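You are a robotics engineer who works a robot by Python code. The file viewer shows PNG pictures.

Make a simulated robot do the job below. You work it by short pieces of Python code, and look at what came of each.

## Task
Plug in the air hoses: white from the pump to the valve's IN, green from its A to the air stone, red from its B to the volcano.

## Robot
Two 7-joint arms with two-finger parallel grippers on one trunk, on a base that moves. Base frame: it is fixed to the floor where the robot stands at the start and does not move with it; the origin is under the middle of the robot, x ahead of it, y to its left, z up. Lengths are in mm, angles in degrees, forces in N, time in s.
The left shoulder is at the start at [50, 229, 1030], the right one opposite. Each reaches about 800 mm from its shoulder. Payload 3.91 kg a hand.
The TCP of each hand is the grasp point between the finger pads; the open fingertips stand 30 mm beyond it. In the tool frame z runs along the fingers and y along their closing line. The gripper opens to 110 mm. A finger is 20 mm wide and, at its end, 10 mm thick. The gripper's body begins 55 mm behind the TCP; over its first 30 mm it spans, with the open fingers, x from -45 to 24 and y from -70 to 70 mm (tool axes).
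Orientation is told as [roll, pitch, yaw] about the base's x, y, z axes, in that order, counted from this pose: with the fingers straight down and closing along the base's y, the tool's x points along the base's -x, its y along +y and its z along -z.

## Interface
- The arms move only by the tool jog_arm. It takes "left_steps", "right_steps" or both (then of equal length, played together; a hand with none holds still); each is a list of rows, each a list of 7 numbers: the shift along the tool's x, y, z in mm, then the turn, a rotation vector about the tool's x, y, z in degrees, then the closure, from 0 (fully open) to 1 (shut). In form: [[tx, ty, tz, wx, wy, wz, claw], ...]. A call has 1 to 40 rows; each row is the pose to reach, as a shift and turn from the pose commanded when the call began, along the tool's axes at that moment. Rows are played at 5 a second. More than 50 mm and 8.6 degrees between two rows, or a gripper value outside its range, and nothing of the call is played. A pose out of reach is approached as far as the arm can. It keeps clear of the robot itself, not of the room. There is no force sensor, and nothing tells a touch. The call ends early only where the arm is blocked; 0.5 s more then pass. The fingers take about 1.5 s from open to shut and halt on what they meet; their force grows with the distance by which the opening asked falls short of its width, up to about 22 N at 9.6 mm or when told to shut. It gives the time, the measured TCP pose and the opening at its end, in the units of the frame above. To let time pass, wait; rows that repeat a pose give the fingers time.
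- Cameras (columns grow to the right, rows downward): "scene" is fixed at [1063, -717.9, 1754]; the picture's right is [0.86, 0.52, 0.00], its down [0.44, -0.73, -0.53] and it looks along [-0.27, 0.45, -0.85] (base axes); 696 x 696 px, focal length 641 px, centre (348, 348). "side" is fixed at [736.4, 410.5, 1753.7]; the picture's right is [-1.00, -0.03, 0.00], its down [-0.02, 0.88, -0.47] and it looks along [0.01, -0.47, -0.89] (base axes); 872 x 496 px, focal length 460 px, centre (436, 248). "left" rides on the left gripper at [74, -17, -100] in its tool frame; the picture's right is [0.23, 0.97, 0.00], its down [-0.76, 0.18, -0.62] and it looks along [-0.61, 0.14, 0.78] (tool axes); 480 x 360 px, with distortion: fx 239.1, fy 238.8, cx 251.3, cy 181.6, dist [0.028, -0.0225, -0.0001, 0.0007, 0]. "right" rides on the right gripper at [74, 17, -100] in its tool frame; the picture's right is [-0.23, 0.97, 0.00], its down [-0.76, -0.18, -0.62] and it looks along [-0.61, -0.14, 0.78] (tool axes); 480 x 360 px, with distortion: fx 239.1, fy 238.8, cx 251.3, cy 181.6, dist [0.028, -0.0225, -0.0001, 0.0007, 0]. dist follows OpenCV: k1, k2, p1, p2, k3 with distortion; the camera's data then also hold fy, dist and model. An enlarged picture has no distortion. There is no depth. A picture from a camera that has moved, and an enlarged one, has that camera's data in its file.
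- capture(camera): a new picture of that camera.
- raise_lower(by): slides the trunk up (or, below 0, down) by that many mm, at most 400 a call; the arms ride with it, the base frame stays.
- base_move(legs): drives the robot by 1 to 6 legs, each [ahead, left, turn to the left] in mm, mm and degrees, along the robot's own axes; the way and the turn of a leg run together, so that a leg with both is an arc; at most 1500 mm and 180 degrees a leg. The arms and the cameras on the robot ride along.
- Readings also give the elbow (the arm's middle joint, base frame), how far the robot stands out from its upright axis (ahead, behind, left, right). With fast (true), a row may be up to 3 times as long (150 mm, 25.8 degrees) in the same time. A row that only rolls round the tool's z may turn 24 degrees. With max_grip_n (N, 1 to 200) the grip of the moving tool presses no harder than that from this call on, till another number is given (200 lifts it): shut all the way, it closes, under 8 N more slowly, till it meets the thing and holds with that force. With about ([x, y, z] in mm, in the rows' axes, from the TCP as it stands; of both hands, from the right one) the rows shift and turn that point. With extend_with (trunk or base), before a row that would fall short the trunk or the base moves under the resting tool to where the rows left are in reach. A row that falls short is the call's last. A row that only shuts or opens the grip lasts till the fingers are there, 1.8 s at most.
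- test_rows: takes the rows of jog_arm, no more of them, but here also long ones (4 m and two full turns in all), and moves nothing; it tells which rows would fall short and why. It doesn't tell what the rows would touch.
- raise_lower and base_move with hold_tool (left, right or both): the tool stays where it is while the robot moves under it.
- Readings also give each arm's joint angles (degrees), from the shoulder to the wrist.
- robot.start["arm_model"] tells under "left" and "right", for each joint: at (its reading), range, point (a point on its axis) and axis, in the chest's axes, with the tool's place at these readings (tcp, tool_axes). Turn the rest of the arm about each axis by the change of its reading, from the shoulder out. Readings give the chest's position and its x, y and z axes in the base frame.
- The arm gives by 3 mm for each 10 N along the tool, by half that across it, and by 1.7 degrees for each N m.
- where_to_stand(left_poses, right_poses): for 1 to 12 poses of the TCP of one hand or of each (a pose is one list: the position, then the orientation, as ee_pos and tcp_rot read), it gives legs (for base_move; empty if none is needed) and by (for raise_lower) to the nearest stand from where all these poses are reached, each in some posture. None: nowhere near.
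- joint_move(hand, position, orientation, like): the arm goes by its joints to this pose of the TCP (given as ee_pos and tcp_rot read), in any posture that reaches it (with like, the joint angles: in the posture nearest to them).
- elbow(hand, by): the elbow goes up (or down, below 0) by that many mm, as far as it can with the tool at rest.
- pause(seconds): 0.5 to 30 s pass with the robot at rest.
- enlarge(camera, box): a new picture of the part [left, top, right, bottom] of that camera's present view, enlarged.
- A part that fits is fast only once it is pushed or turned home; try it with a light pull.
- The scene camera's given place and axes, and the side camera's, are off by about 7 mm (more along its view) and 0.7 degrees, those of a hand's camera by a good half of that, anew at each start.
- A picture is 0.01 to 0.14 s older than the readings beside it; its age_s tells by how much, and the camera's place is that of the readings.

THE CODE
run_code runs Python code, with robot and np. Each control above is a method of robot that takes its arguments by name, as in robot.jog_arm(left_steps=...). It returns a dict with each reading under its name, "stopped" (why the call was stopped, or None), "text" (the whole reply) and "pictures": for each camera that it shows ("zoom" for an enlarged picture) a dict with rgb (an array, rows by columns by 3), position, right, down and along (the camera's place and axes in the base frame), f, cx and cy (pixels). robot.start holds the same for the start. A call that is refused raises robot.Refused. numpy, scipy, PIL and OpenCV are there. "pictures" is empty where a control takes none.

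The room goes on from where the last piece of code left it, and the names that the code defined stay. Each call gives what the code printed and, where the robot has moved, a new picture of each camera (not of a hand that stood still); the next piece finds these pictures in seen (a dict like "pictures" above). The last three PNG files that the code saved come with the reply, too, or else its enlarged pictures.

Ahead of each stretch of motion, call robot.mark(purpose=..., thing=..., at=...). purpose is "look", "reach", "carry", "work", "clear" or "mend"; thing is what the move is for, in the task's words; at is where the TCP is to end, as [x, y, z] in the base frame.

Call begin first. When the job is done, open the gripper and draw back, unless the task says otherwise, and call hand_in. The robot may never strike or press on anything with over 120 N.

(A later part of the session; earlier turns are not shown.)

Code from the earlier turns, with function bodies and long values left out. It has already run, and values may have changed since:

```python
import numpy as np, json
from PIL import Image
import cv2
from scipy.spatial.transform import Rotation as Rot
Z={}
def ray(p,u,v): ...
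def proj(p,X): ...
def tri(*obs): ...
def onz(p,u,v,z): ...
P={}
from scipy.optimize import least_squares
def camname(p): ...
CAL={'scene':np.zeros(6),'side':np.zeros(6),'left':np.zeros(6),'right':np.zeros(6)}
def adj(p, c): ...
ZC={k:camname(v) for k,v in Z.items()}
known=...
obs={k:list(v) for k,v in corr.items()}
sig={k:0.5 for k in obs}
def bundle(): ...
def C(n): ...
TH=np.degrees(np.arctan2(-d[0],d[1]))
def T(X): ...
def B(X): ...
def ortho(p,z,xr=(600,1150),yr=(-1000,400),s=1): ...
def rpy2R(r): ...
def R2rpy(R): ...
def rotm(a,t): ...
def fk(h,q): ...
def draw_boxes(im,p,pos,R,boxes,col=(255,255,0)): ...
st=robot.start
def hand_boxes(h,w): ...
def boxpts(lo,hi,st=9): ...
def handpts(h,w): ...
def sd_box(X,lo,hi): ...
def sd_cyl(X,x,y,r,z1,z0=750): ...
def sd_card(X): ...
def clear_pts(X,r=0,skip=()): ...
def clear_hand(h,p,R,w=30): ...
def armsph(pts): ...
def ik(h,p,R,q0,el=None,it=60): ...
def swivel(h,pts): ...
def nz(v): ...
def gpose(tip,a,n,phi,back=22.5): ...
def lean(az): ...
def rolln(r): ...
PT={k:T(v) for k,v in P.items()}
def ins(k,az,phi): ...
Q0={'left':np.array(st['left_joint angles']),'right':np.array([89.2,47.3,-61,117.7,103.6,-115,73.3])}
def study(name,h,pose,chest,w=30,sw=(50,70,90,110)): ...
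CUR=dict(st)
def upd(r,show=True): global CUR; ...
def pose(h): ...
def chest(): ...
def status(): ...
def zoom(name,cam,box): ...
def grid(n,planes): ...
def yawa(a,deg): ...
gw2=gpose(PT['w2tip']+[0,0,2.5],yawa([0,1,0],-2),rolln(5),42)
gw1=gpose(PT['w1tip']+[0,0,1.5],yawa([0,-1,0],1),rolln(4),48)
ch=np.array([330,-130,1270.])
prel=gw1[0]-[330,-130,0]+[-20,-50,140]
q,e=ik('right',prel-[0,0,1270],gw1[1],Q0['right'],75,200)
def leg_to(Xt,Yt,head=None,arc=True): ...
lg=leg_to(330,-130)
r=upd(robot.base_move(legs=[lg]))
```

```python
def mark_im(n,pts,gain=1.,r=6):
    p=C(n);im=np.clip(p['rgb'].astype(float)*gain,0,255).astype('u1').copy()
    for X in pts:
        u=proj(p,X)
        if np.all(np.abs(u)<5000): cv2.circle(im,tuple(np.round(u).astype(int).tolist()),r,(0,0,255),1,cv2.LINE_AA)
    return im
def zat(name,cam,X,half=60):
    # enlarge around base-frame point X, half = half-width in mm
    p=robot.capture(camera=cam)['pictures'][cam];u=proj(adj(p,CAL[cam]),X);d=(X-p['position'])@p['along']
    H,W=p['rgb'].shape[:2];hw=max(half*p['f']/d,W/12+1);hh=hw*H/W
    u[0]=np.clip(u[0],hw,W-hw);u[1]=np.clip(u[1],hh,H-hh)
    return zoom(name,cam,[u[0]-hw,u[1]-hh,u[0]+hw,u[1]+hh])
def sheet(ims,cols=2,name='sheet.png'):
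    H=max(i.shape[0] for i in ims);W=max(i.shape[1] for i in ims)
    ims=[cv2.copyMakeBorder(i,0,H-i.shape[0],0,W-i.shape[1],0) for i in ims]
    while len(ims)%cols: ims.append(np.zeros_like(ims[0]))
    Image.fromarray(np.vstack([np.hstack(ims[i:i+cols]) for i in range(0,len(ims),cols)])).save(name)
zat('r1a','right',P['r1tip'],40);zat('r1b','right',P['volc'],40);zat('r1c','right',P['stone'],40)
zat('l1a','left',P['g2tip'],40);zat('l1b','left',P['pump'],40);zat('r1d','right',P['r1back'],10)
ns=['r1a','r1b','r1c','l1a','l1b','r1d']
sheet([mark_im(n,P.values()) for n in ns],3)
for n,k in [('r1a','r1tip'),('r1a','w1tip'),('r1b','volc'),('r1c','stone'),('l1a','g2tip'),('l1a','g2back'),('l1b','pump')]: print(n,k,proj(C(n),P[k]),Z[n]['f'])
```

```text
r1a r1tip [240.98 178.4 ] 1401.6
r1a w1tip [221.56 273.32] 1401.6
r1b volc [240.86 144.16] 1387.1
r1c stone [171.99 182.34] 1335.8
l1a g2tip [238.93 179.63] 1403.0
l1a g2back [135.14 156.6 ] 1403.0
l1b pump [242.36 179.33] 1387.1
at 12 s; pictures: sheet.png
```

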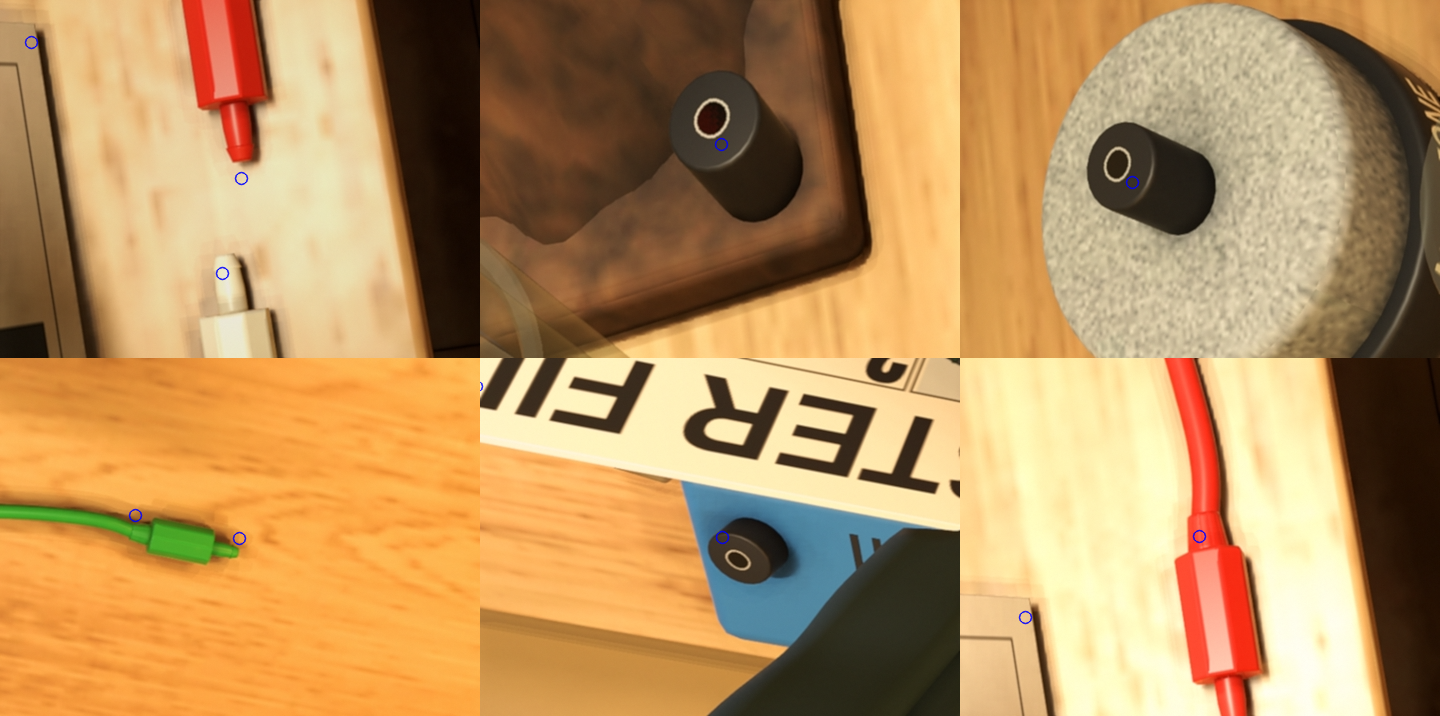

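```python
zoom('rf1','right',[115,125,195,185]);zoom('rf2','right',[320,85,400,145]);zoom('lf1','left',[105,95,185,155]);zoom('lf2','left',[295,135,375,195])
def toolpt(h,x,r=None):
    r=r or CUR;return np.array(r[h+'_ee_pos'])+rpy2R(r[h+'_tcp_rot'])@np.array(x,float)
ims=[]
for n,h,s in [('rf1','right',-1),('rf2','right',1),('lf1','left',-1),('lf2','left',1)]:
    pts=[toolpt(h,[x,s*y,30]) for x in(-10,10) for y in(55,65)]
    ims.append(mark_im(n,pts,2.0,3));print(n,[proj(C(n),X).round() for X in pts])
sheet(ims,2)
```

```text
rf1 [array([343., 315.]), array([262., 331.]), array([262., 168.]), array([175., 187.])]
rf2 [array([116., 358.]), array([217., 338.]), array([115., 177.]), array([225., 153.])]
lf1 [array([281., 253.]), array([176., 232.]), array([276.,  60.]), array([161.,  35.])]
lf2 [array([183., 218.]), array([266., 235.]), array([264.,  64.]), array([354.,  83.])]
at 12 s; pictures: sheet.png
```

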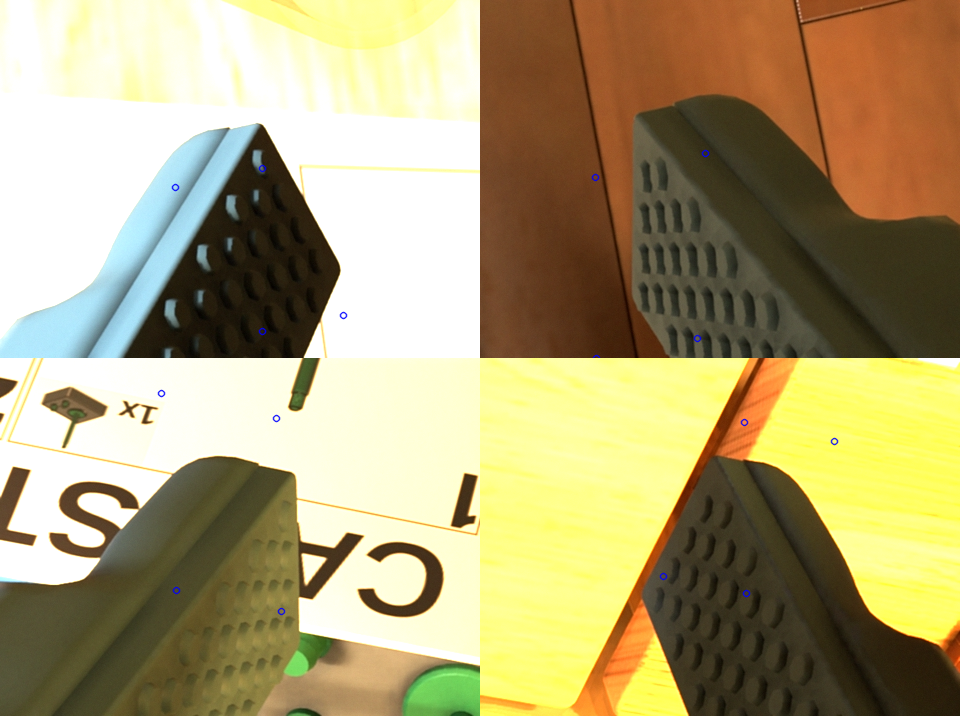

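```python
known=[k+(1.2,) if len(k)==4 else k for k in known]
for n,h,s,a,b in [('rf1','right',-1,(261,122),(341,269)),('rf2','right',1,(156,112),(153,298)),('lf1','left',-1,(296,114),(299,284)),('lf2','left',1,(234,97),(162,237))]:
    known.append((n,toolpt(h,[10,s*54.9,30]),*a,.35));known.append((n,toolpt(h,[-10,s*54.9,30]),*b,.35))
obs['r1tip'].append(('r1a',242,160));obs['w1tip'].append(('r1a',226,256));obs['volc'].append(('r1b',231.5,117.5));obs['stone'].append(('r1c',157,164))
obs['g2tip'].append(('l1a',238,194));obs['g2back'].append(('l1a',132,173));obs['pump'].append(('l1b',257.5,201.5));obs['r1back'].append(('r1d',245,155))
def bundle(verbose=True):
    names=list(obs); cams=['scene','side','left','right']
    used={o[0] for v in obs.values() for o in v}|{k[0] for k in known}
    def res(x):
        Cc={c:x[6*i:6*i+6] for i,c in enumerate(cams)}; r=[]
        for c in cams:
            s=1 if c in('scene','side') else .6
            r+=list(Cc[c][:3]/(s*np.array([4,4,7])))+list(Cc[c][3:]/(s*.5))
        A={k:adj(Z[k],Cc[ZC[k]]) for k in used}
        for n,X,u,v,sg in known:
            p=A[n]; d=(X-p['position'])@p['along']; r+=list((proj(p,X)-[u,v])*d/p['f']/sg)
        pts=x[25:].reshape(-1,3)
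        for k,X in zip(names,pts):
            for n,u,v in obs[k]:
                p=A[n]; d=(X-p['position'])@p['along']; sg=sig[k] if ZC[n] in('scene','side') else np.hypot(sig[k],.5+d*.001)
                r+=list((proj(p,X)-[u,v])*d/p['f']/sg)
            if k[-3:]=='tip' or k[-4:]=='back': r.append((X[2]-x[24])/1.0)
        return np.array(r)
    x0=np.r_[np.concatenate([CAL[c] for c in cams]),768,np.concatenate([P[k] for k in names])]
    s=least_squares(res,x0,loss='soft_l1',f_scale=2)
    for i,c in enumerate(cams): CAL[c]=s.x[6*i:6*i+6]
    for k,X in zip(names,s.x[25:].reshape(-1,3)): P[k]=X;PT[k]=T(X)
    print('cost',s.cost,'plug z',s.x[24],CAL); return s
s=bundle()
for k in list(obs)[:18]: print(k,PT[k],[round(float(np.linalg.norm(np.cross(P[k]-o,d))),1) for o,d in [ray(C(n),u,v) for n,u,v in obs[k]]])
print(s.fun[24:24+2*len(known)])
```

```text
cost 33.37690222526338 plug z 766.1988699055808 {'scene': array([ 1.06, -0.5 , -4.7 , -0.04, -0.92,  0.04]), 'side': array([ 0.42,  2.85, -4.92, -0.18, -0.21, -0.03]), 'left': array([ 2.11, -1.28, -2.49,  0.17,  0.33,  0.14]), 'right': array([-1.79,  4.66,  5.38,  0.04,  0.01,  0.08])}
pump [1027.5  -252.94  827.41] [0.0, 0.0, 0.9]
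IN [ 994.86 -336.08  811.19] [0.1, 0.1]
A [ 988.14 -380.94  811.56] [0.0, 0.0]
B [ 981.44 -425.24  811.29] [0.0, 0.0]
stone [ 984.33 -563.    807.04] [0.0, 0.0, 0.2]
volc [ 780.28 -573.09  793.35] [0.0, 0.0, 0.5]
g1tip [ 954.4  -277.97  765.39] [0.5, 0.5]
g1back [ 953.77 -233.55  766.96] [0.2, 0.2]
w1tip [ 689.68 -353.53  766.2 ] [0.2, 0.3, 0.2]
w1back [ 689.14 -308.03  767.06] [0.6, 0.7]
r1tip [ 682.87 -372.28  766.13] [0.3, 0.1, 0.8]
r1back [ 683.35 -418.12  766.9 ] [0.7, 0.5, 0.3]
r2tip [ 682.88 -826.09  766.67] [0.2, 0.3]
r2back [ 682.85 -779.92  764.47] [0.7, 0.8]
w2tip [687.75  99.67 765.72] [0.1, 0.2, 1.4]
w2back [687.71  55.13 766.24] [0.5, 0.1, 2.8]
g2tip [947.74 174.5  766.05] [0.2, 0.2, 0.6]
g2back [947.78 130.34 766.27] [0.1, 0.1, 1.2]
[ 0.23 -0.45  0.42 -0.42 -0.67 -0.31  0.16 -0.34  0.05 -0.32  1.22  0.59 -0.26 -0.68 -0.5  -1.26  0.83  1.33 -0.58 -0.78 -0.13  1.46  0.29 -1.81
  0.25  1.39  0.1  -1.15 -1.17  1.  ]
at 12 s; pictures: none, as the robot has not moved
```

```python
from scipy.interpolate import CubicSpline, PchipInterpolator
from scipy.spatial.transform import Slerp, RotationSpline
TZ=758.7
CLAW={'left':0.,'right':0.}
def w2c(w): return float(np.clip(1-w/110,0,1))
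def rotang(A,Bm): return np.degrees(np.linalg.norm(Rot.from_matrix(A.T@Bm).as_rotvec()))
def dense(h,keys,start=None):
    # keys: list of (p,R[,claw]); returns function of u in 0..1 and its length in 'cost'
    ks=[(*(start or pose(h)),CLAW[h])]
    for k in keys: ks.append((np.array(k[0],float),k[1],k[2] if len(k)>2 else ks[-1][2]))
    seg=[max(np.linalg.norm(b[0]-a[0]),rotang(a[1],b[1])*4,1e-3) for a,b in zip(ks,ks[1:])]
    t=np.r_[0,np.cumsum(seg)];L=t[-1];t/=L
    fp=PchipInterpolator(t,[k[0] for k in ks]) if len(ks)>2 else (lambda u:ks[0][0]+(ks[1][0]-ks[0][0])*u)
    fr=Slerp(t,Rot.from_matrix([k[1] for k in ks]))
    return (lambda u:(np.array(fp(u)),fr(float(np.clip(u,0,1))).as_matrix(),float(np.interp(u,t,[k[2] for k in ks])))),L
def plan(left=None,right=None,step=30,n=None):
    F={h:dense(h,k) for h,k in(('left',left),('right',right)) if k}
    N=n or max(2,int(np.ceil(max(v[1] for v in F.values())/step*1.25))+1)
    while True:
        s=np.arange(1,N+1)/N;a=min(.5,max(.2,1.5/N))
        u=np.where(s<a,s*s/(2*a),np.where(s>1-a,1-a-(1-s)**2/(2*a),s-a/2))/(1-a)
        pl={h:[f(x) for x in u] for h,(f,L) in F.items()}
        ok=all(np.linalg.norm(b[0]-a_[0])<47 and rotang(a_[1],b[1])<8.2 for h in pl for a_,b in zip([pose(h)]+pl[h],pl[h]))
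        if ok: return pl
        N+=1
def torows(h,path):
    p0,R0_=pose(h)
    return [[*map(float,R0_.T@(p-p0)),*map(float,np.degrees(Rot.from_matrix(R0_.T@R).as_rotvec())),float(c)] for p,R,c in path]
def hand_world(h,p,R,w):
    F_,Bd=handpts(h,w);return np.vstack([F_,Bd])@R.T+p
def allsph(h,p,R,w,pts):
    X=hand_world(h,p,R,w)[::3];a,ra=armsph(pts);sp=np.array([[0,0,z] for z in(-112,-135,-160,-190)])@R.T+p
    return np.vstack([X,a,sp]),np.r_[np.zeros(len(X)),ra,[38,40,40,46]]
def check(pl,sw=None,every=1,test=True):
    cp,cR=chest();S={};N=len(next(iter(pl.values())))
    q={h:np.array(CUR[h+'_joint angles']) for h in('left','right')}
    for i in range(N):
        line='%2d'%i
        for h in('left','right'):
            if h in pl:
                p,R,c=pl[h][i];w=max(15,110*(1-c));q[h],e=ik(h,cR.T@(p-cp),cR.T@R,q[h],(sw or {}).get(h))
                pts=fk(h,q[h])[2]
                ch_=clear_hand(h,p,R,w)
                line+=' | %s %s e%.0f sw%.0f q%s fin%s body%s arm%s'%(h[0],np.round(p).astype(int),e,swivel(h,pts),np.round(q[h][2:]).astype(int),ch_[0],ch_[1],clear_pts(*armsph(pts@cR.T+cp)))
            else: p,R=pose(h);w=CUR[h+'_width']
            S[h]=allsph(h,p,R,w,fk(h,q[h])[2]@cR.T+cp)
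        d=(np.linalg.norm(S['left'][0][:,None]-S['right'][0][None],axis=2)-S['left'][1][:,None]-S['right'][1][None]).min()
        if i%every==0 or i==N-1: print(line.replace("'",""),'| L-R %.0f'%d)
    if test and N<=40: print(robot.test_rows(**{h+'_steps':torows(h,pl[h]) for h in pl})['text'])
def run(pl,purpose,thing,hand=None,**kw):
    hand=hand or next(iter(pl))
    robot.mark(purpose=purpose,thing=thing,at=[round(float(v),1) for v in B(pl[hand][-1][0])])
    N=len(pl[hand])
    for i in range(0,N,40):
        r=robot.jog_arm(**{h+'_steps':torows(h,pl[h][i:i+40]) for h in pl},**kw);upd(r,False)
        for h in pl: CLAW[h]=pl[h][i:i+40][-1][2]
        if r['stopped']: print(r['text']);break
    status()
    for h in pl: p,R=pose(h);print('  err',h,p-pl[h][-1][0],'%.2f deg'%rotang(R,pl[h][-1][1]))
    return r
def up(g,d,c=None):
    d=np.array([0,0,d]) if np.isscalar(d) else np.array(d);return (g[0]+d,g[1])+(() if c is None else (c,))
gw2=gpose(PT['w2tip']+[0,0,2.5],yawa([0,1,0],-2),rolln(5),42)
gw1=gpose(PT['w1tip']+[0,0,1.5],yawa([0,-1,0],1),rolln(4),48)
c26=w2c(27)
pl=plan(left=[up(gw2,[-10,20,130],c26),up(gw2,[0,0,25],c26)],right=[up(gw1,[-5,-55,70],c26)])
check(pl,every=2)
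```

```text
0 | l [ 772   71 1194] e0 sw71 q[ -62  104   93 -115   60] fin(165.2, card) body(235.9, card) arm(315.8, wall) | r [ 671 -359  931] e0 sw95 q[-112  116   59 -112    0] fin(55.7, card) body(92.9, card) arm(168.7, card) | L-R 233
 2 | l [ 760   72 1183] e0 sw74 q[ -66  106   94 -115   57] fin(164.5, card) body(224.5, card) arm(321.5, wall) | r [ 672 -359  928] e0 sw95 q[-112  115   58 -111    0] fin(55.3, card) body(90.7, card) arm(166.4, card) | L-R 227
 4 | l [ 739   73 1157] e0 sw79 q[ -73  110   95 -115   51] fin(168.7, card) body(202.4, card) arm(299.9, card) | r [ 673 -360  921] e0 sw96 q[-112  114   58 -110    0] fin(54.2, card) body(86.4, card) arm(162.0, card) | L-R 224
 6 | l [ 718   74 1123] e0 sw84 q[ -80  114   93 -115   44] fin(177.0, card) body(179.7, card) arm(267.7, card) | r [ 674 -360  913] e0 sw96 q[-113  113   57 -110    0] fin(53.0, card) body(81.4, card) arm(156.9, card) | L-R 217
 8 | l [ 702   74 1086] e0 sw88 q[ -88  116   90 -115   36] fin(169.8, card) body(156.9, card) arm(234.8, card) | r [ 675 -361  906] e0 sw96 q[-113  112   56 -109    0] fin(51.8, card) body(76.4, card) arm(151.8, card) | L-R 196
10 | l [ 689   75 1046] e0 sw91 q[ -96  117   84 -115   29] fin(155.0, card) body(143.9, card) arm(203.9, card) | r [ 677 -362  898] e0 sw96 q[-114  110   55 -108   -1] fin(50.6, card) body(71.3, card) arm(146.7, card) | L-R 180
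12 | l [ 681   75 1004] e0 sw94 q[-103  116   77 -115   21] fin(137.8, card) body(122.3, card) arm(180.2, card) | r [ 678 -363  890] e0 sw97 q[-114  109   55 -107   -1] fin(49.4, card) body(66.3, card) arm(141.5, card) | L-R 142
14 | l [676  75 959] e0 sw96 q[-111  113   69 -114   13] fin(119.8, card) body(100.4, card) arm(166.3, card) | r [ 679 -364  882] e0 sw97 q[-114  108   54 -106   -1] fin(48.2, card) body(61.3, card) arm(136.4, card) | L-R 105
16 | l [674  75 913] e0 sw99 q[-118  107   62 -112    5] fin(101.2, card) body(79.2, card) arm(151.7, card) | r [ 680 -365  874] e0 sw97 q[-115  106   54 -105   -1] fin(47.0, card) body(56.3, card) arm(131.3, card) | L-R 82
18 | l [678  67 862] e0 sw100 q[-120   98   59 -107    4] fin(72.3, card) body(50.7, card) arm(123.3, card) | r [ 681 -365  867] e0 sw98 q[-115  105   53 -104   -2] fin(45.8, card) body(51.3, card) arm(126.3, card) | L-R 74
20 | l [683  58 826] e0 sw100 q[-122   89   57 -104    2] fin(37.5, table) body(28.1, card) arm(100.7, card) | r [ 682 -366  862] e0 sw98 q[-115  104   53 -104   -2] fin(45.0, card) body(48.1, card) arm(122.9, card) | L-R 72
22 | l [684  55 813] e0 sw100 q[-122   86   56 -102    2] fin(25.1, table) body(20.3, card) arm(92.8, card) | r [ 682 -366  860] e0 sw98 q[-116  103   53 -103   -2] fin(44.6, card) body(47.0, card) arm(121.8, card) | L-R 73
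every row is in reach
at 12 s; pictures: scene, side
```

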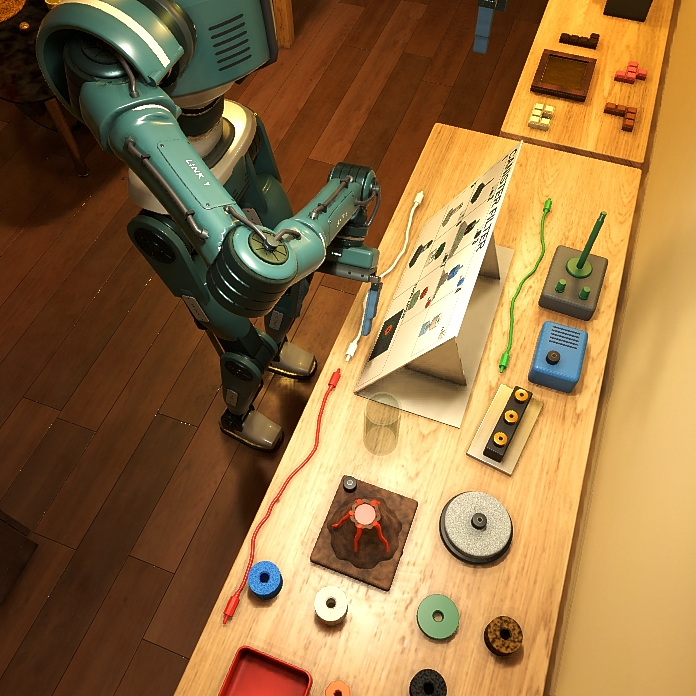

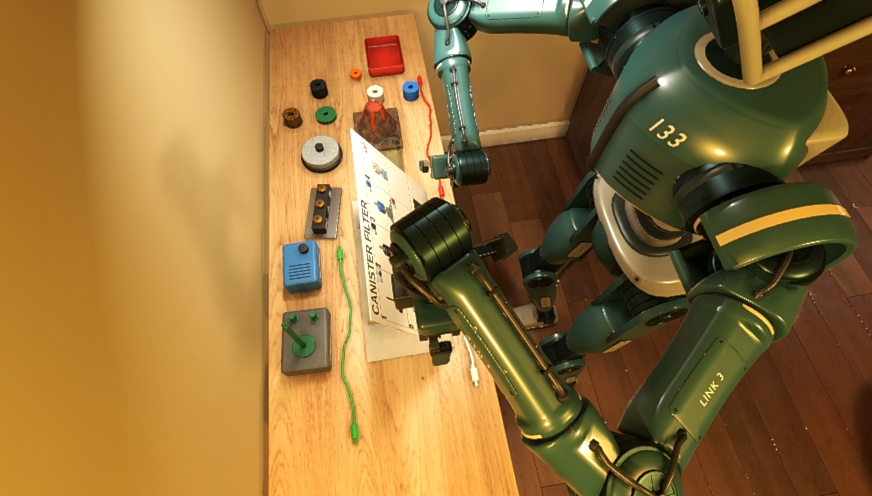

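```python
r=run(pl,'reach','white hose')
zat('l2a','left',(P['w2tip']+P['w2back'])/2,40);zat('s7','scene',P['w2tip'],60);zat('d7','side',P['w2tip'],60);zat('r2a','right',P['w1tip'],45)
def ov(n,pts=(),hands=('left','right'),gain=1.):
    im=mark_im(n,pts,gain,4)
    for h in hands:
        if ZC[n] in (h,'scene','side'): draw_boxes(im,C(n),np.array(CUR[h+'_ee_pos']),rpy2R(CUR[h+'_tcp_rot']),hand_boxes(h,CUR[h+'_width'])[:2],(0,255,255))
    return im
sheet([ov(n,P.values()) for n in['l2a','r2a','s7','d7']],2)
```

```text
t 16.9 stopped None chest [ 333.93 -129.86 1268.3 ] head [353.0, -64.8, 10.6] out [402.0, 295.0, 323.0, 427.0]
  left [683.93  55.76 814.  ] rpy [7.1, 47.7, -76.0] w 27.1 q [  71    8 -133   86   66  -94    6] sw 113 arm (93.3, 'card') hand ((25.9, 'table'), (20.7, 'card'))
  right [ 681.47 -366.14  859.7 ] rpy [-5.4, 42.1, 97.8] w 27.1 q [  72   28 -122  104   56 -100    1] sw 104 arm (122.0, 'card') hand ((45.3, 'card'), (47.5, 'card'))
  err left [-0.52  0.79  0.78] 0.40 deg
  err right [-0.91 -0.14 -0.24] 0.23 deg
at 17 s; pictures: scene, right, left, side, sheet.png
```

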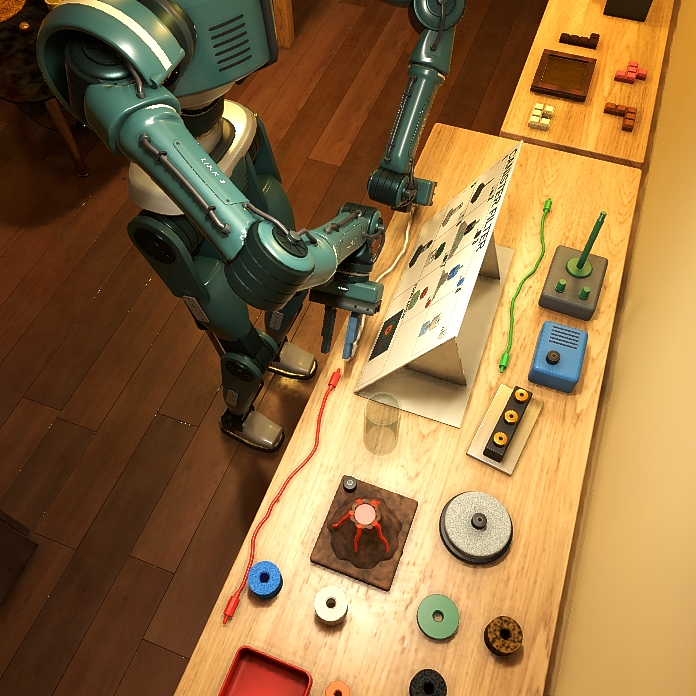

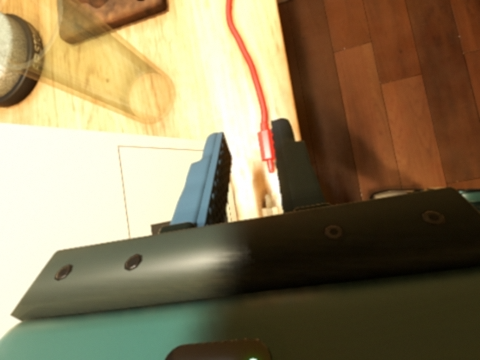

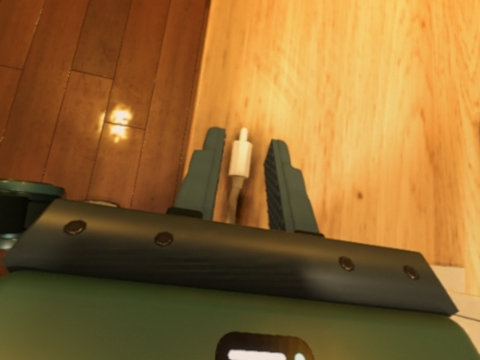

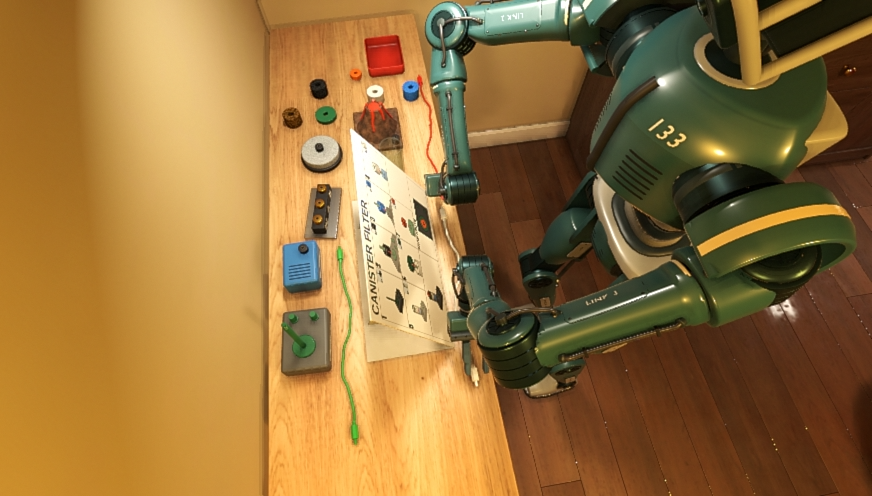

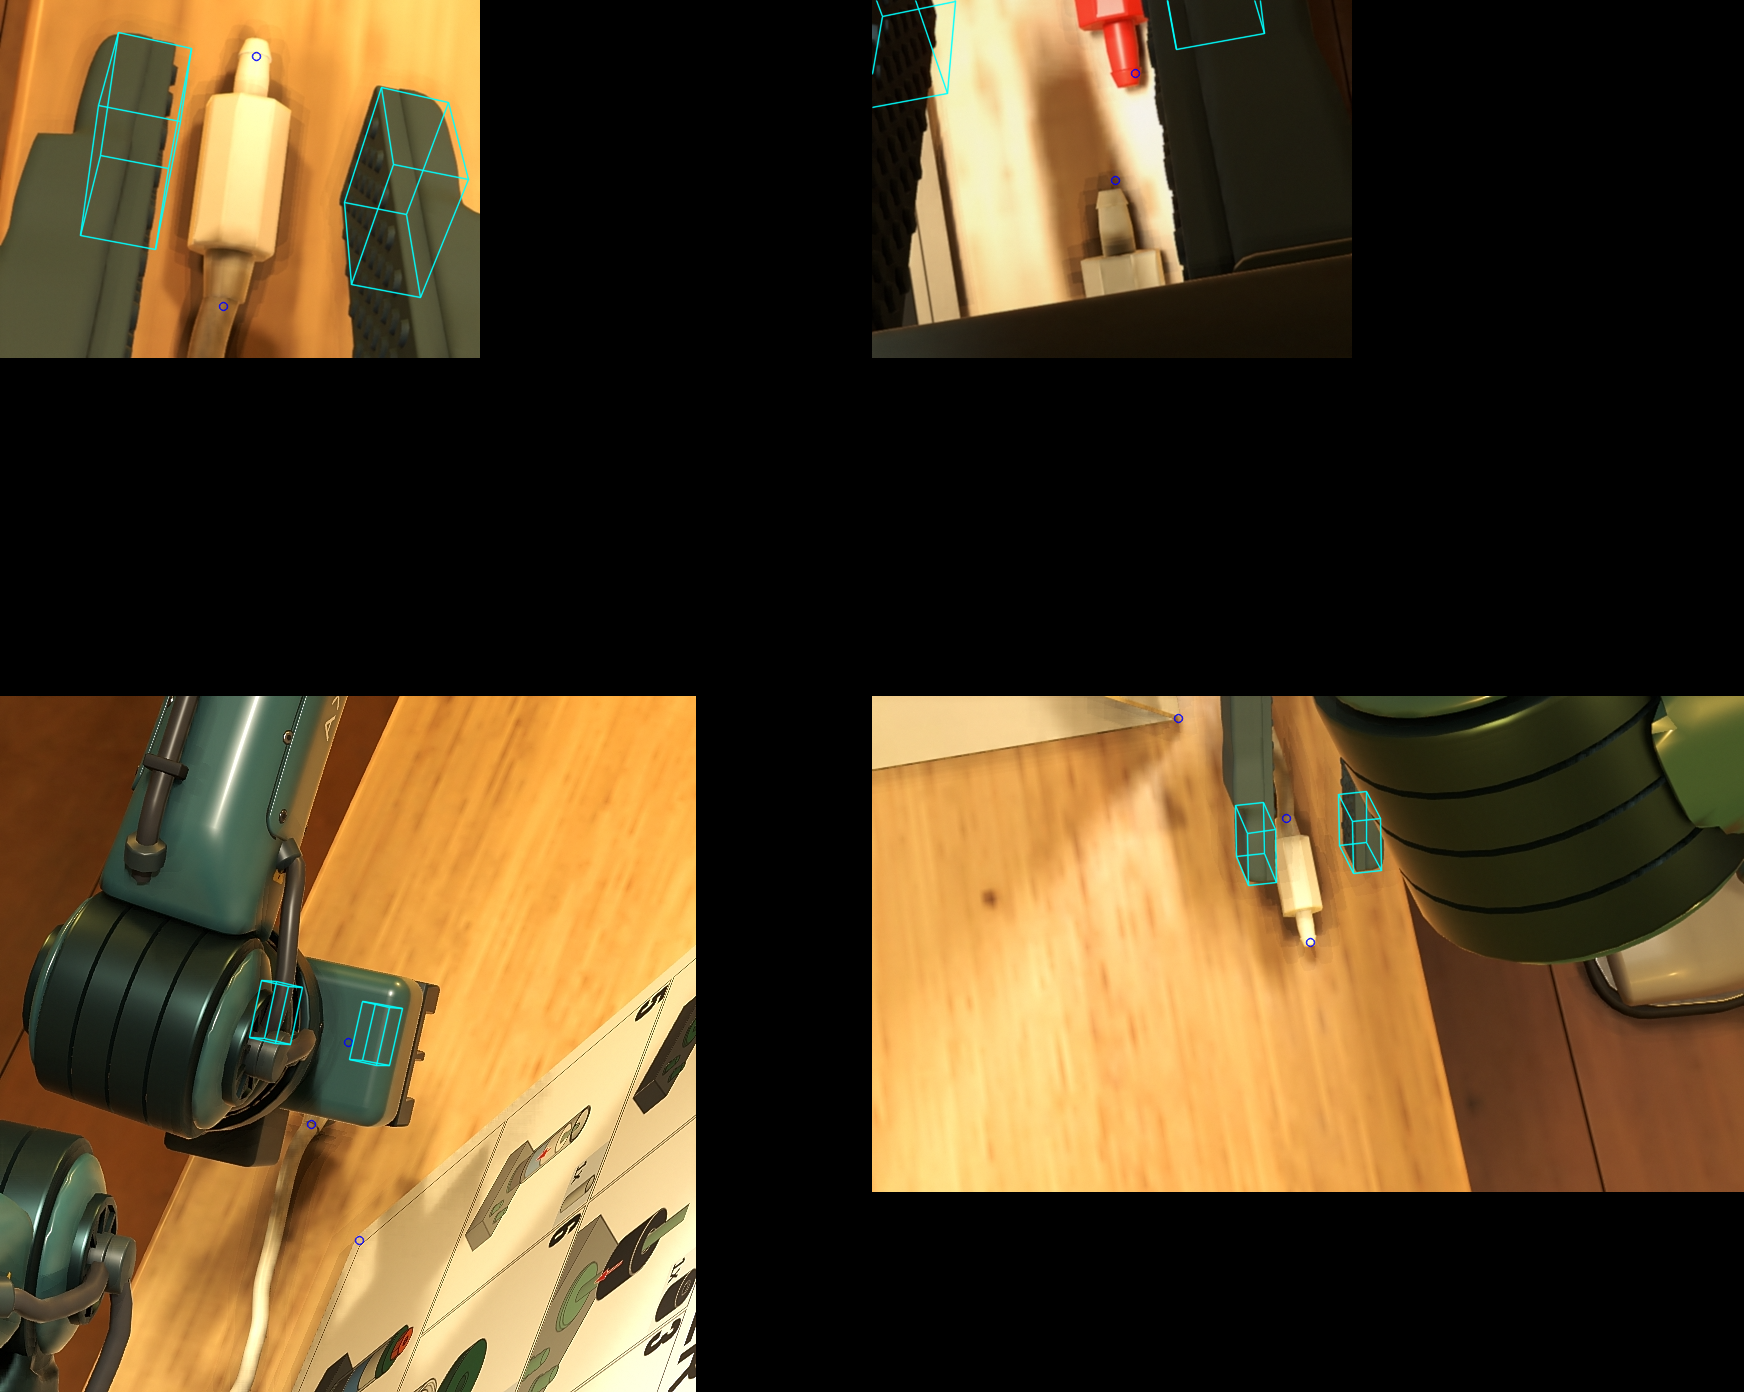

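```python
def big(n,k=2,gain=1.):
    return cv2.resize(np.clip(Z[n]['rgb']*gain,0,255).astype('u1'),None,fx=k,fy=k,interpolation=cv2.INTER_CUBIC)
for nm,u,v in [('tip',254,38),('frontL',208,97),('frontR',290,104),('backL',188,247),('backR',275,255),('relief',225,299)]:
    print(nm,T(onz(C('l2a'),u,v,766.2)))
for nm,u,v in [('tip',1312-872,950-696),('relief',1286-872,822-696)]: print('side',nm,T(onz(C('d7'),u,v,766.2)))
print(tri((C('l2a'),254,38),(C('d7'),440,254)))
for nm,u,v in [('w1tip',1110-872,188),('r1tip',1129-872,86),('w1front',1121-872,254)]: print(nm,T(onz(C('r2a'),u,v,766.2)))
zat('l2b','left',(P['w2tip']+P['w2back'])/2+[0,2,0],10)
zoom('d8','side',[438,360,512,402])
sheet([big('l2b',2),big('d8',1)],2)
```

```text
tip [686.9  102.56 766.2 ]
frontL [680.36  90.34 766.2 ]
frontR [694.76  92.06 766.2 ]
backL [680.54  64.03 766.2 ]
backR [695.46  65.15 766.2 ]
relief [687.9   56.35 766.2 ]
side tip [687.5  102.47 766.2 ]
side relief [688.01  56.58 766.2 ]
(array([657.38, 225.  , 765.92]), [0.3, 0.3])
w1tip [ 690.77 -352.24  766.2 ]
r1tip [ 684.34 -370.13  766.2 ]
w1front [ 690.67 -340.05  766.2 ]
at 17 s; pictures: sheet.png
```

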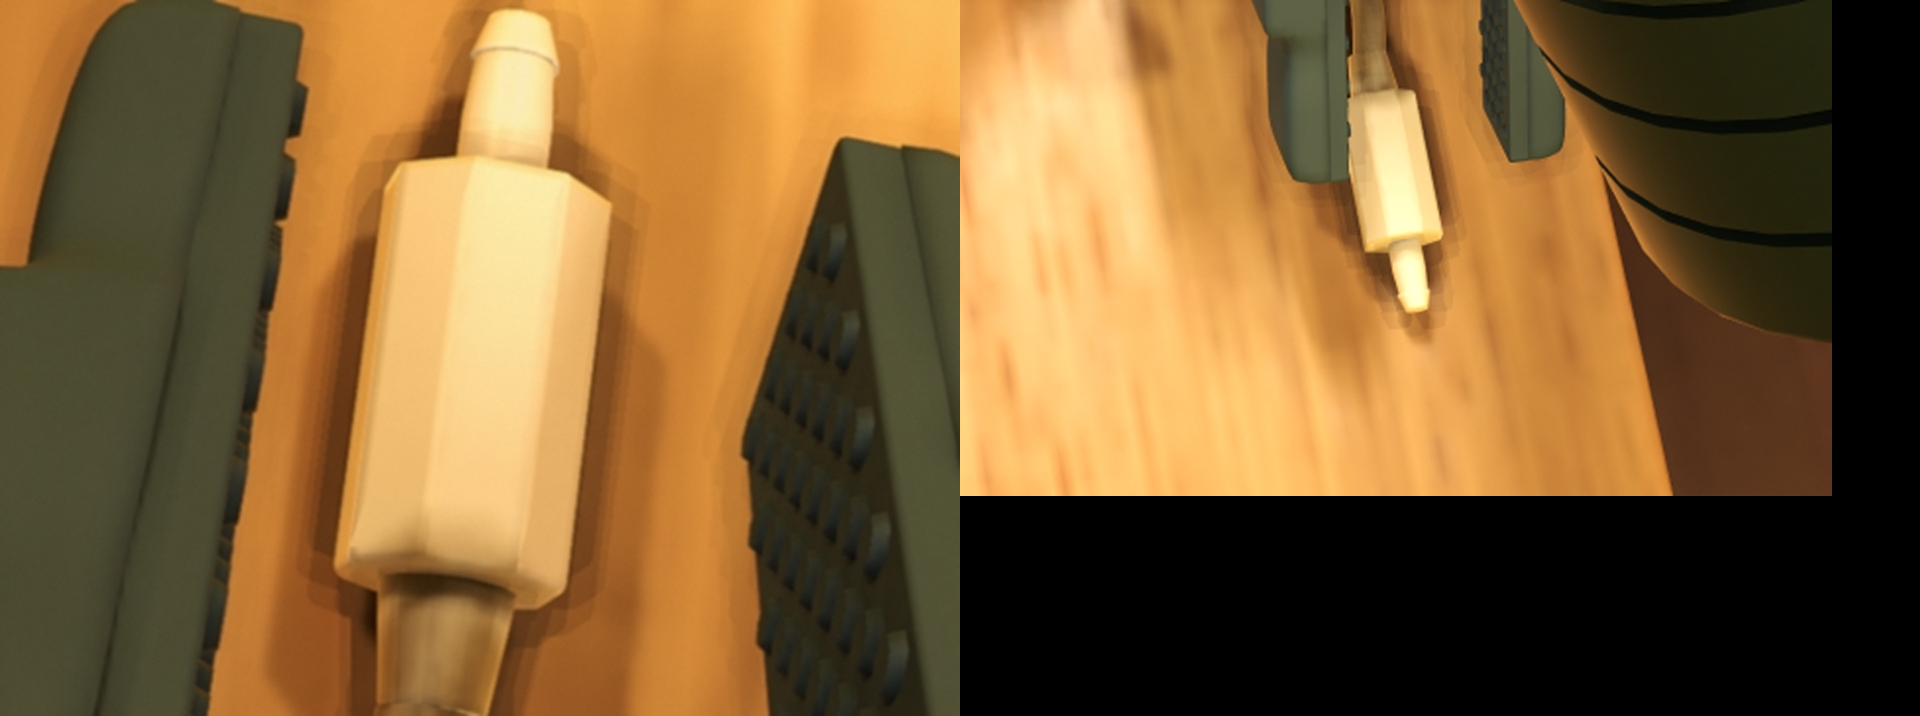

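```python
TZ=759.0
def gcen(c,a,n,phi): return gpose(c,a,n,phi,0)
gw2=gcen([687.5,80.8,768.0],yawa([0,1,0],-2),rolln(5),42)
pl=plan(left=[gw2],n=4);check(pl,test=False)
r=run(pl,'reach','white hose')
def grip(h,c,purpose='reach',thing='',**kw):
    robot.mark(purpose=purpose,thing=thing,at=CUR[h+'_ee_pos'])
    r=upd(robot.jog_arm(**{h+'_steps':[[0,0,0,0,0,0,float(c)]]},**kw));CLAW[h]=c;return r
zat('l3a','left',(P['w2tip']+P['w2back'])/2,30);zoom('d9','side',[438,360,512,402])
sheet([cv2.resize(ov('l3a'),None,fx=1.5,fy=1.5),ov('d9')],2)
```

```text
0 | l [684  56 811] e0 sw113 q[-133   86   66  -94    6] fin(22.1, table) body(18.9, card) arm(91.0, card) | L-R 74
 1 | l [684  57 801] e0 sw113 q[-133   84   66  -93    5] fin(12.6, table) body(13.9, card) arm(86.2, card) | L-R 79
 2 | l [685  58 791] e0 sw113 q[-134   82   65  -92    5] fin(3.0, table) body(9.0, card) arm(81.4, card) | L-R 84
 3 | l [685  59 788] e0 sw113 q[-134   81   65  -92    5] fin(-0.5, table) body(7.1, card) arm(79.7, card) | L-R 86
t 18.0 stopped None chest [ 333.72 -129.93 1268.4 ] head [353.0, -64.8, 10.6] out [403.0, 295.0, 326.0, 427.0]
  left [685.84  57.85 789.2 ] rpy [7.9, 48.0, -76.1] w 27.1 q [  65    8 -130   81   61  -95    4] sw 109 arm (80.7, 'card') hand ((0.7, 'table'), (7.4, 'card'))
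  right [ 681.37 -366.12  859.9 ] rpy [-5.3, 42.1, 97.8] w 27.1 q [  72   28 -122  104   56 -100    1] sw 104 arm (122.2, 'card') hand ((45.5, 'card'), (47.6, 'card'))
  err left [ 0.86 -0.73  1.2 ] 0.54 deg
at 18 s; pictures: scene, left, side, sheet.png
```

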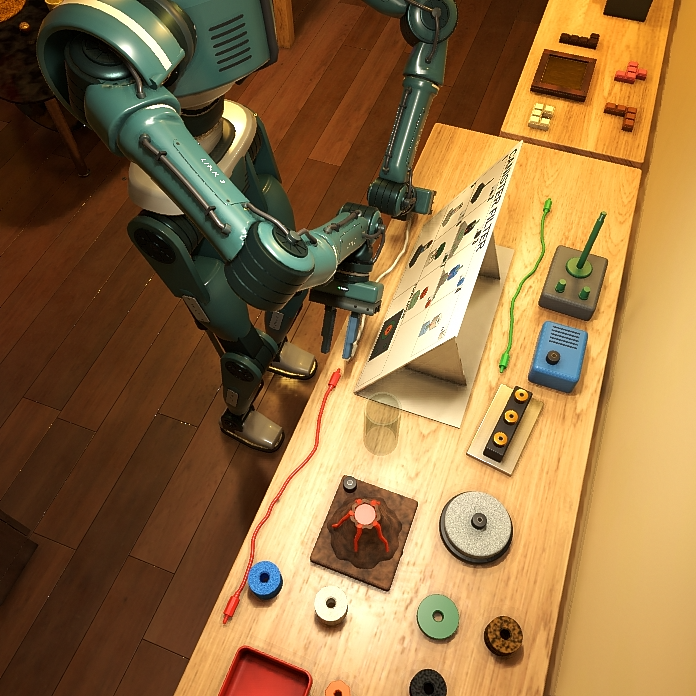

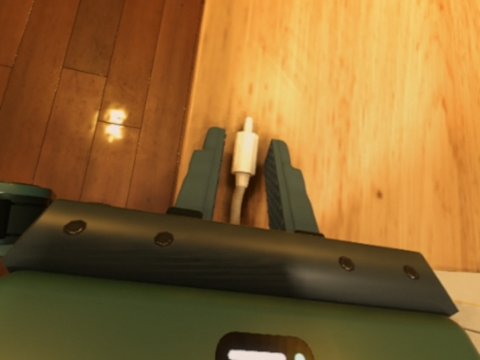

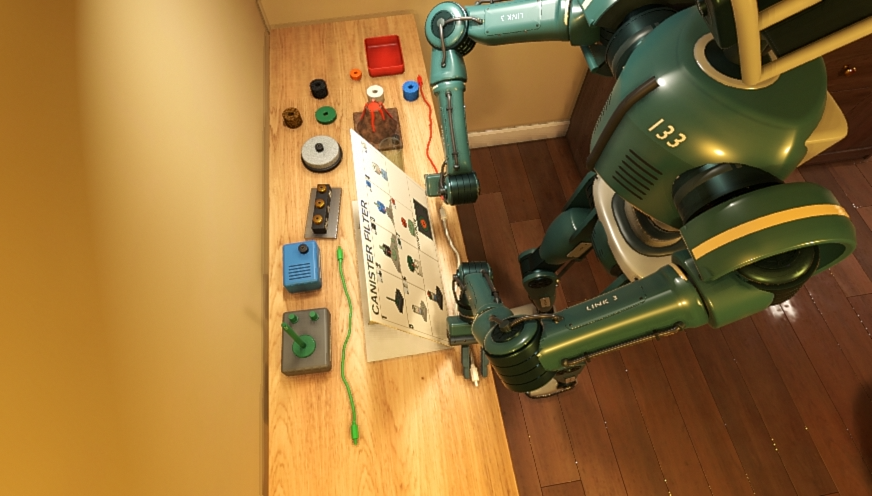

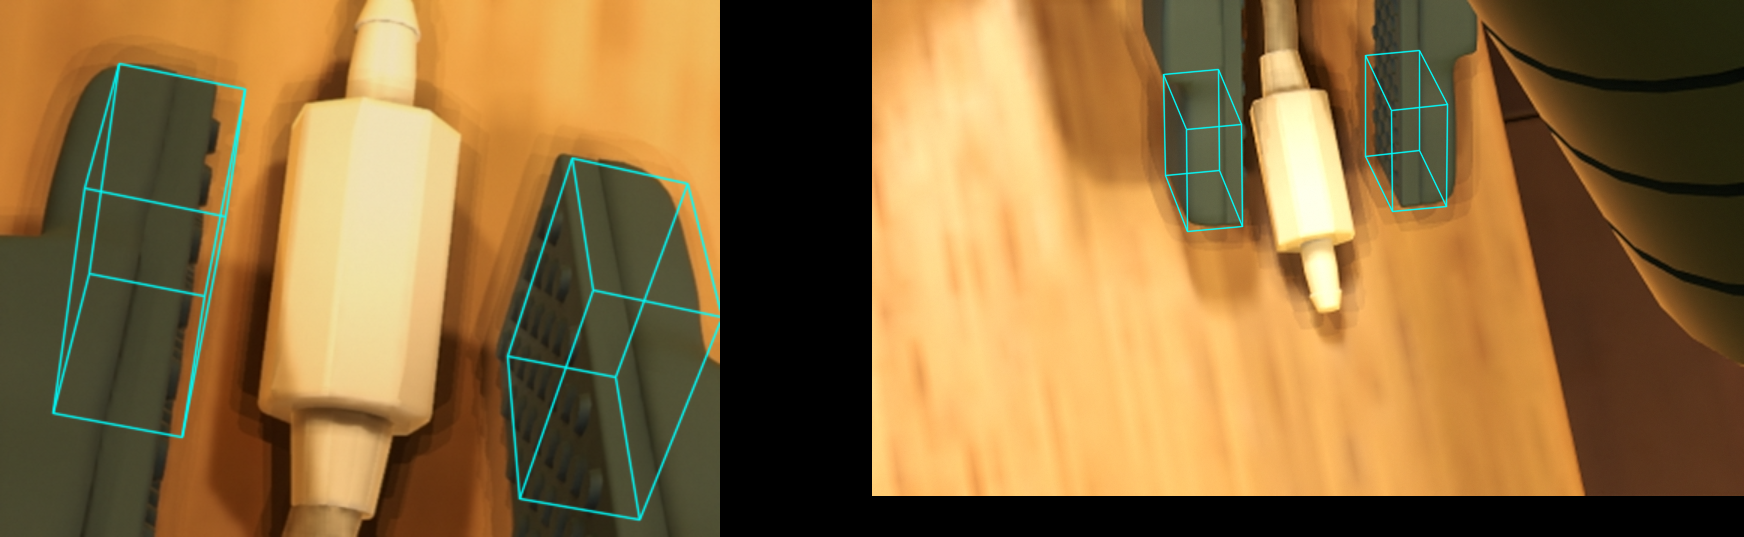

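```python
p,R=pose('left')
g=(p+[0,0.5,-1.0],R)
pl={'left':[(*g,w2c(20)),(*g,w2c(14)),(*g,1.),(*g,1.),(*g,1.)]}
r=run(pl,'reach','white hose')
zat('l3a','left',(P['w2tip']+P['w2back'])/2+[0,4,0],30);zoom('d9','side',[438,360,512,402])
sheet([cv2.resize(ov('l3a'),None,fx=1.5,fy=1.5),ov('d9')],2)
```

```text
t 19.4 stopped None chest [ 333.62 -129.91 1268.3 ] head [353.0, -64.8, 10.6] out [403.0, 295.0, 327.0, 427.0]
  left [685.24  59.59 788.5 ] rpy [7.2, 48.2, -76.4] w 12.8 q [  65    8 -130   81   62  -95    3] sw 109 arm (79.2, 'card') hand ((0.8, 'table'), (6.9, 'card'))
  right [ 681.37 -366.12  859.9 ] rpy [-5.3, 42.1, 97.8] w 27.1 q [  72   28 -122  104   56 -100    1] sw 104 arm (122.3, 'card') hand ((45.5, 'card'), (47.6, 'card'))
  err left [-0.6   1.24  0.3 ] 0.55 deg
at 19 s; pictures: scene, left, side, sheet.png
```

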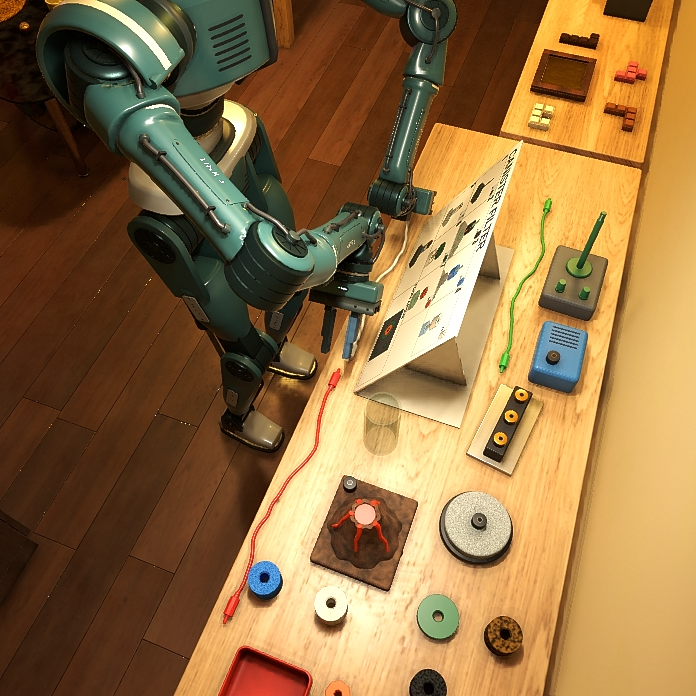

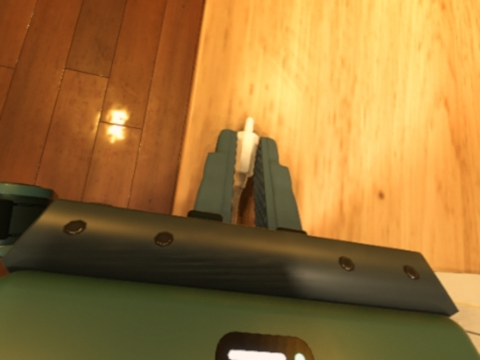

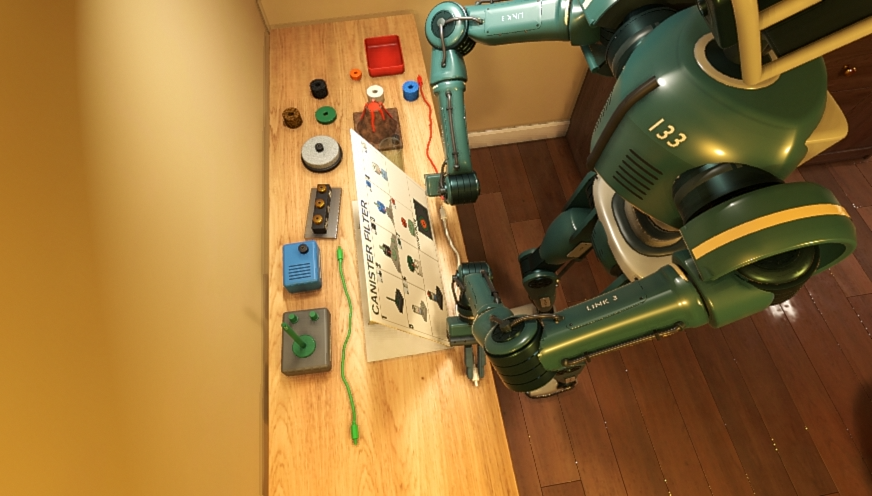

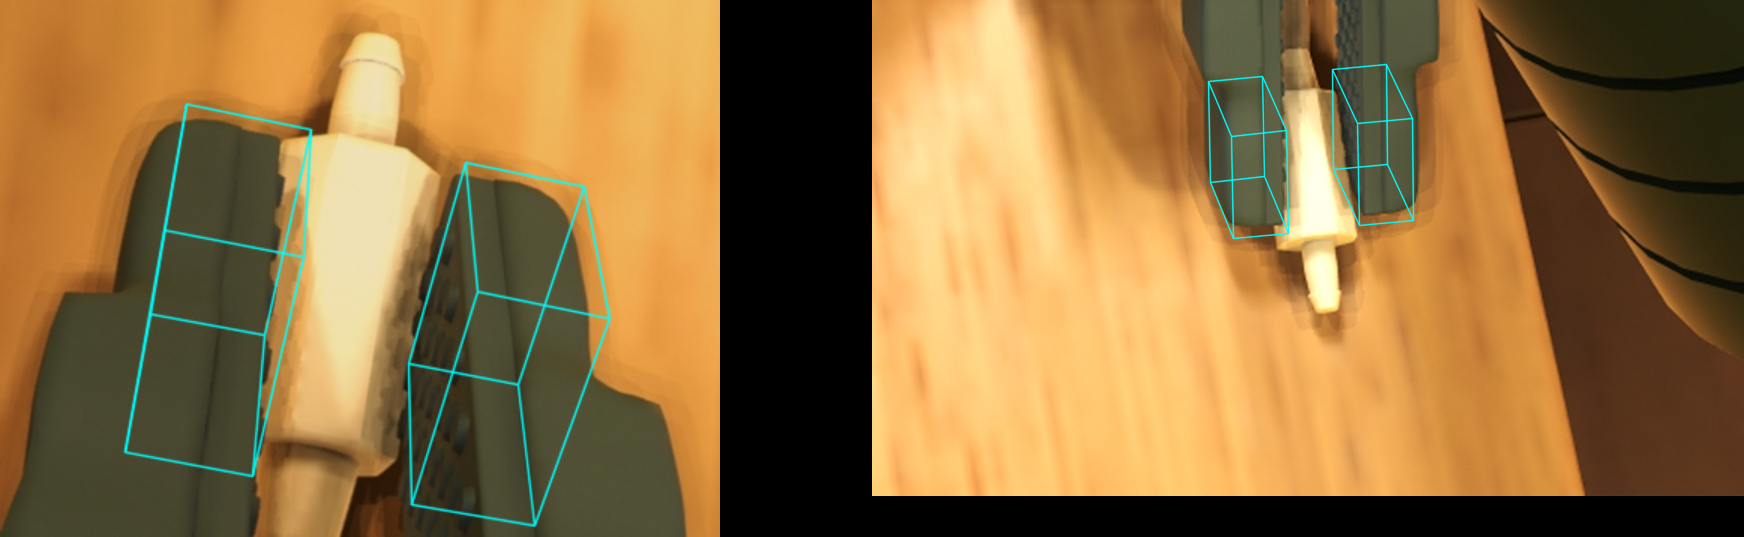

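```python
def camtool(h,p,r):
    R=rpy2R(r[h+'_tcp_rot']);M=np.array([p['right'],p['down'],p['along']]).T
    return R.T@(p['position']-np.array(r[h+'_ee_pos'])),np.degrees(Rot.from_matrix(R.T@M).as_rotvec())
for h in('left','right'):
    print(h,'start',*camtool(h,st['pictures'][h],st))
    for i in range(3):
        r=robot.capture(camera=h);print(list(r.keys()) if i==0 else '',*camtool(h,r['pictures'][h],CUR),r['pictures'][h]['position'],r.get(h+'_ee_pos'))
print(*camtool('left',seen['left'],CUR))
print(CUR['text'])
```

```text
left start [ 72.4 -17.5 -99.7] [-32.4 -25.8  73.8]
['stopped', 'text', 'taken', 'pictures'] [ 71.45 -17.63 -99.52] [-32.63 -25.93  73.87] [639.8 151.7 906.1] None
 [ 71.45 -17.63 -99.52] [-32.63 -25.93  73.87] [639.8 151.7 906.1] None
 [ 71.45 -17.63 -99.52] [-32.63 -25.93  73.87] [639.8 151.7 906.1] None
right start [  73.82   17.48 -101.3 ] [-27.25 -34.52  98.78]
['stopped', 'text', 'taken', 'pictures'] [  73.4    17.43 -100.15] [-27.4  -34.51  98.62] [ 708.4 -229.4  981.9] None
 [  73.4    17.43 -100.15] [-27.4  -34.51  98.62] [ 708.4 -229.4  981.9] None
 [  73.4    17.43 -100.15] [-27.4  -34.51  98.62] [ 708.4 -229.4  981.9] None
[ 71.45 -17.63 -99.52] [-32.63 -25.93  73.87]
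clock: 19.4
left_ee_pos: [663.2, 182.4, 788.5]
left_tcp_rot: [7.2, 48.2, -76.4]
left_width: 12.8
left_joint angles: [65.4, 8.0, -130.4, 80.8, 61.6, -94.6, 3.2]
left_elbow: [625.9, 244.6, 1126.6]
right_ee_pos: [736.3, -237.0, 859.9]
right_tcp_rot: [-5.3, 42.1, 97.8]
right_width: 27.1
right_joint angles: [71.7, 27.7, -121.5, 103.5, 56.5, -99.7, 0.8]
right_elbow: [725.2, -360.2, 1171.2]
left joints allow a turn about the tool's z of: [180.0, -190.0]
trunk travel left (down, up): [-489.0, 14.0]
robot x, y, heading: [353.0, -64.8, 10.6]
stands out: [403.0, 295.0, 327.0, 427.0]
chest position: [351.6, -67.5, 1268.3]
chest axes: [[0.983, 0.1838, 0.0003], [-0.1838, 0.983, 0.0001], [-0.0003, -0.0002, 1.0]]
at 19 s; pictures: none, as the robot has not moved
```

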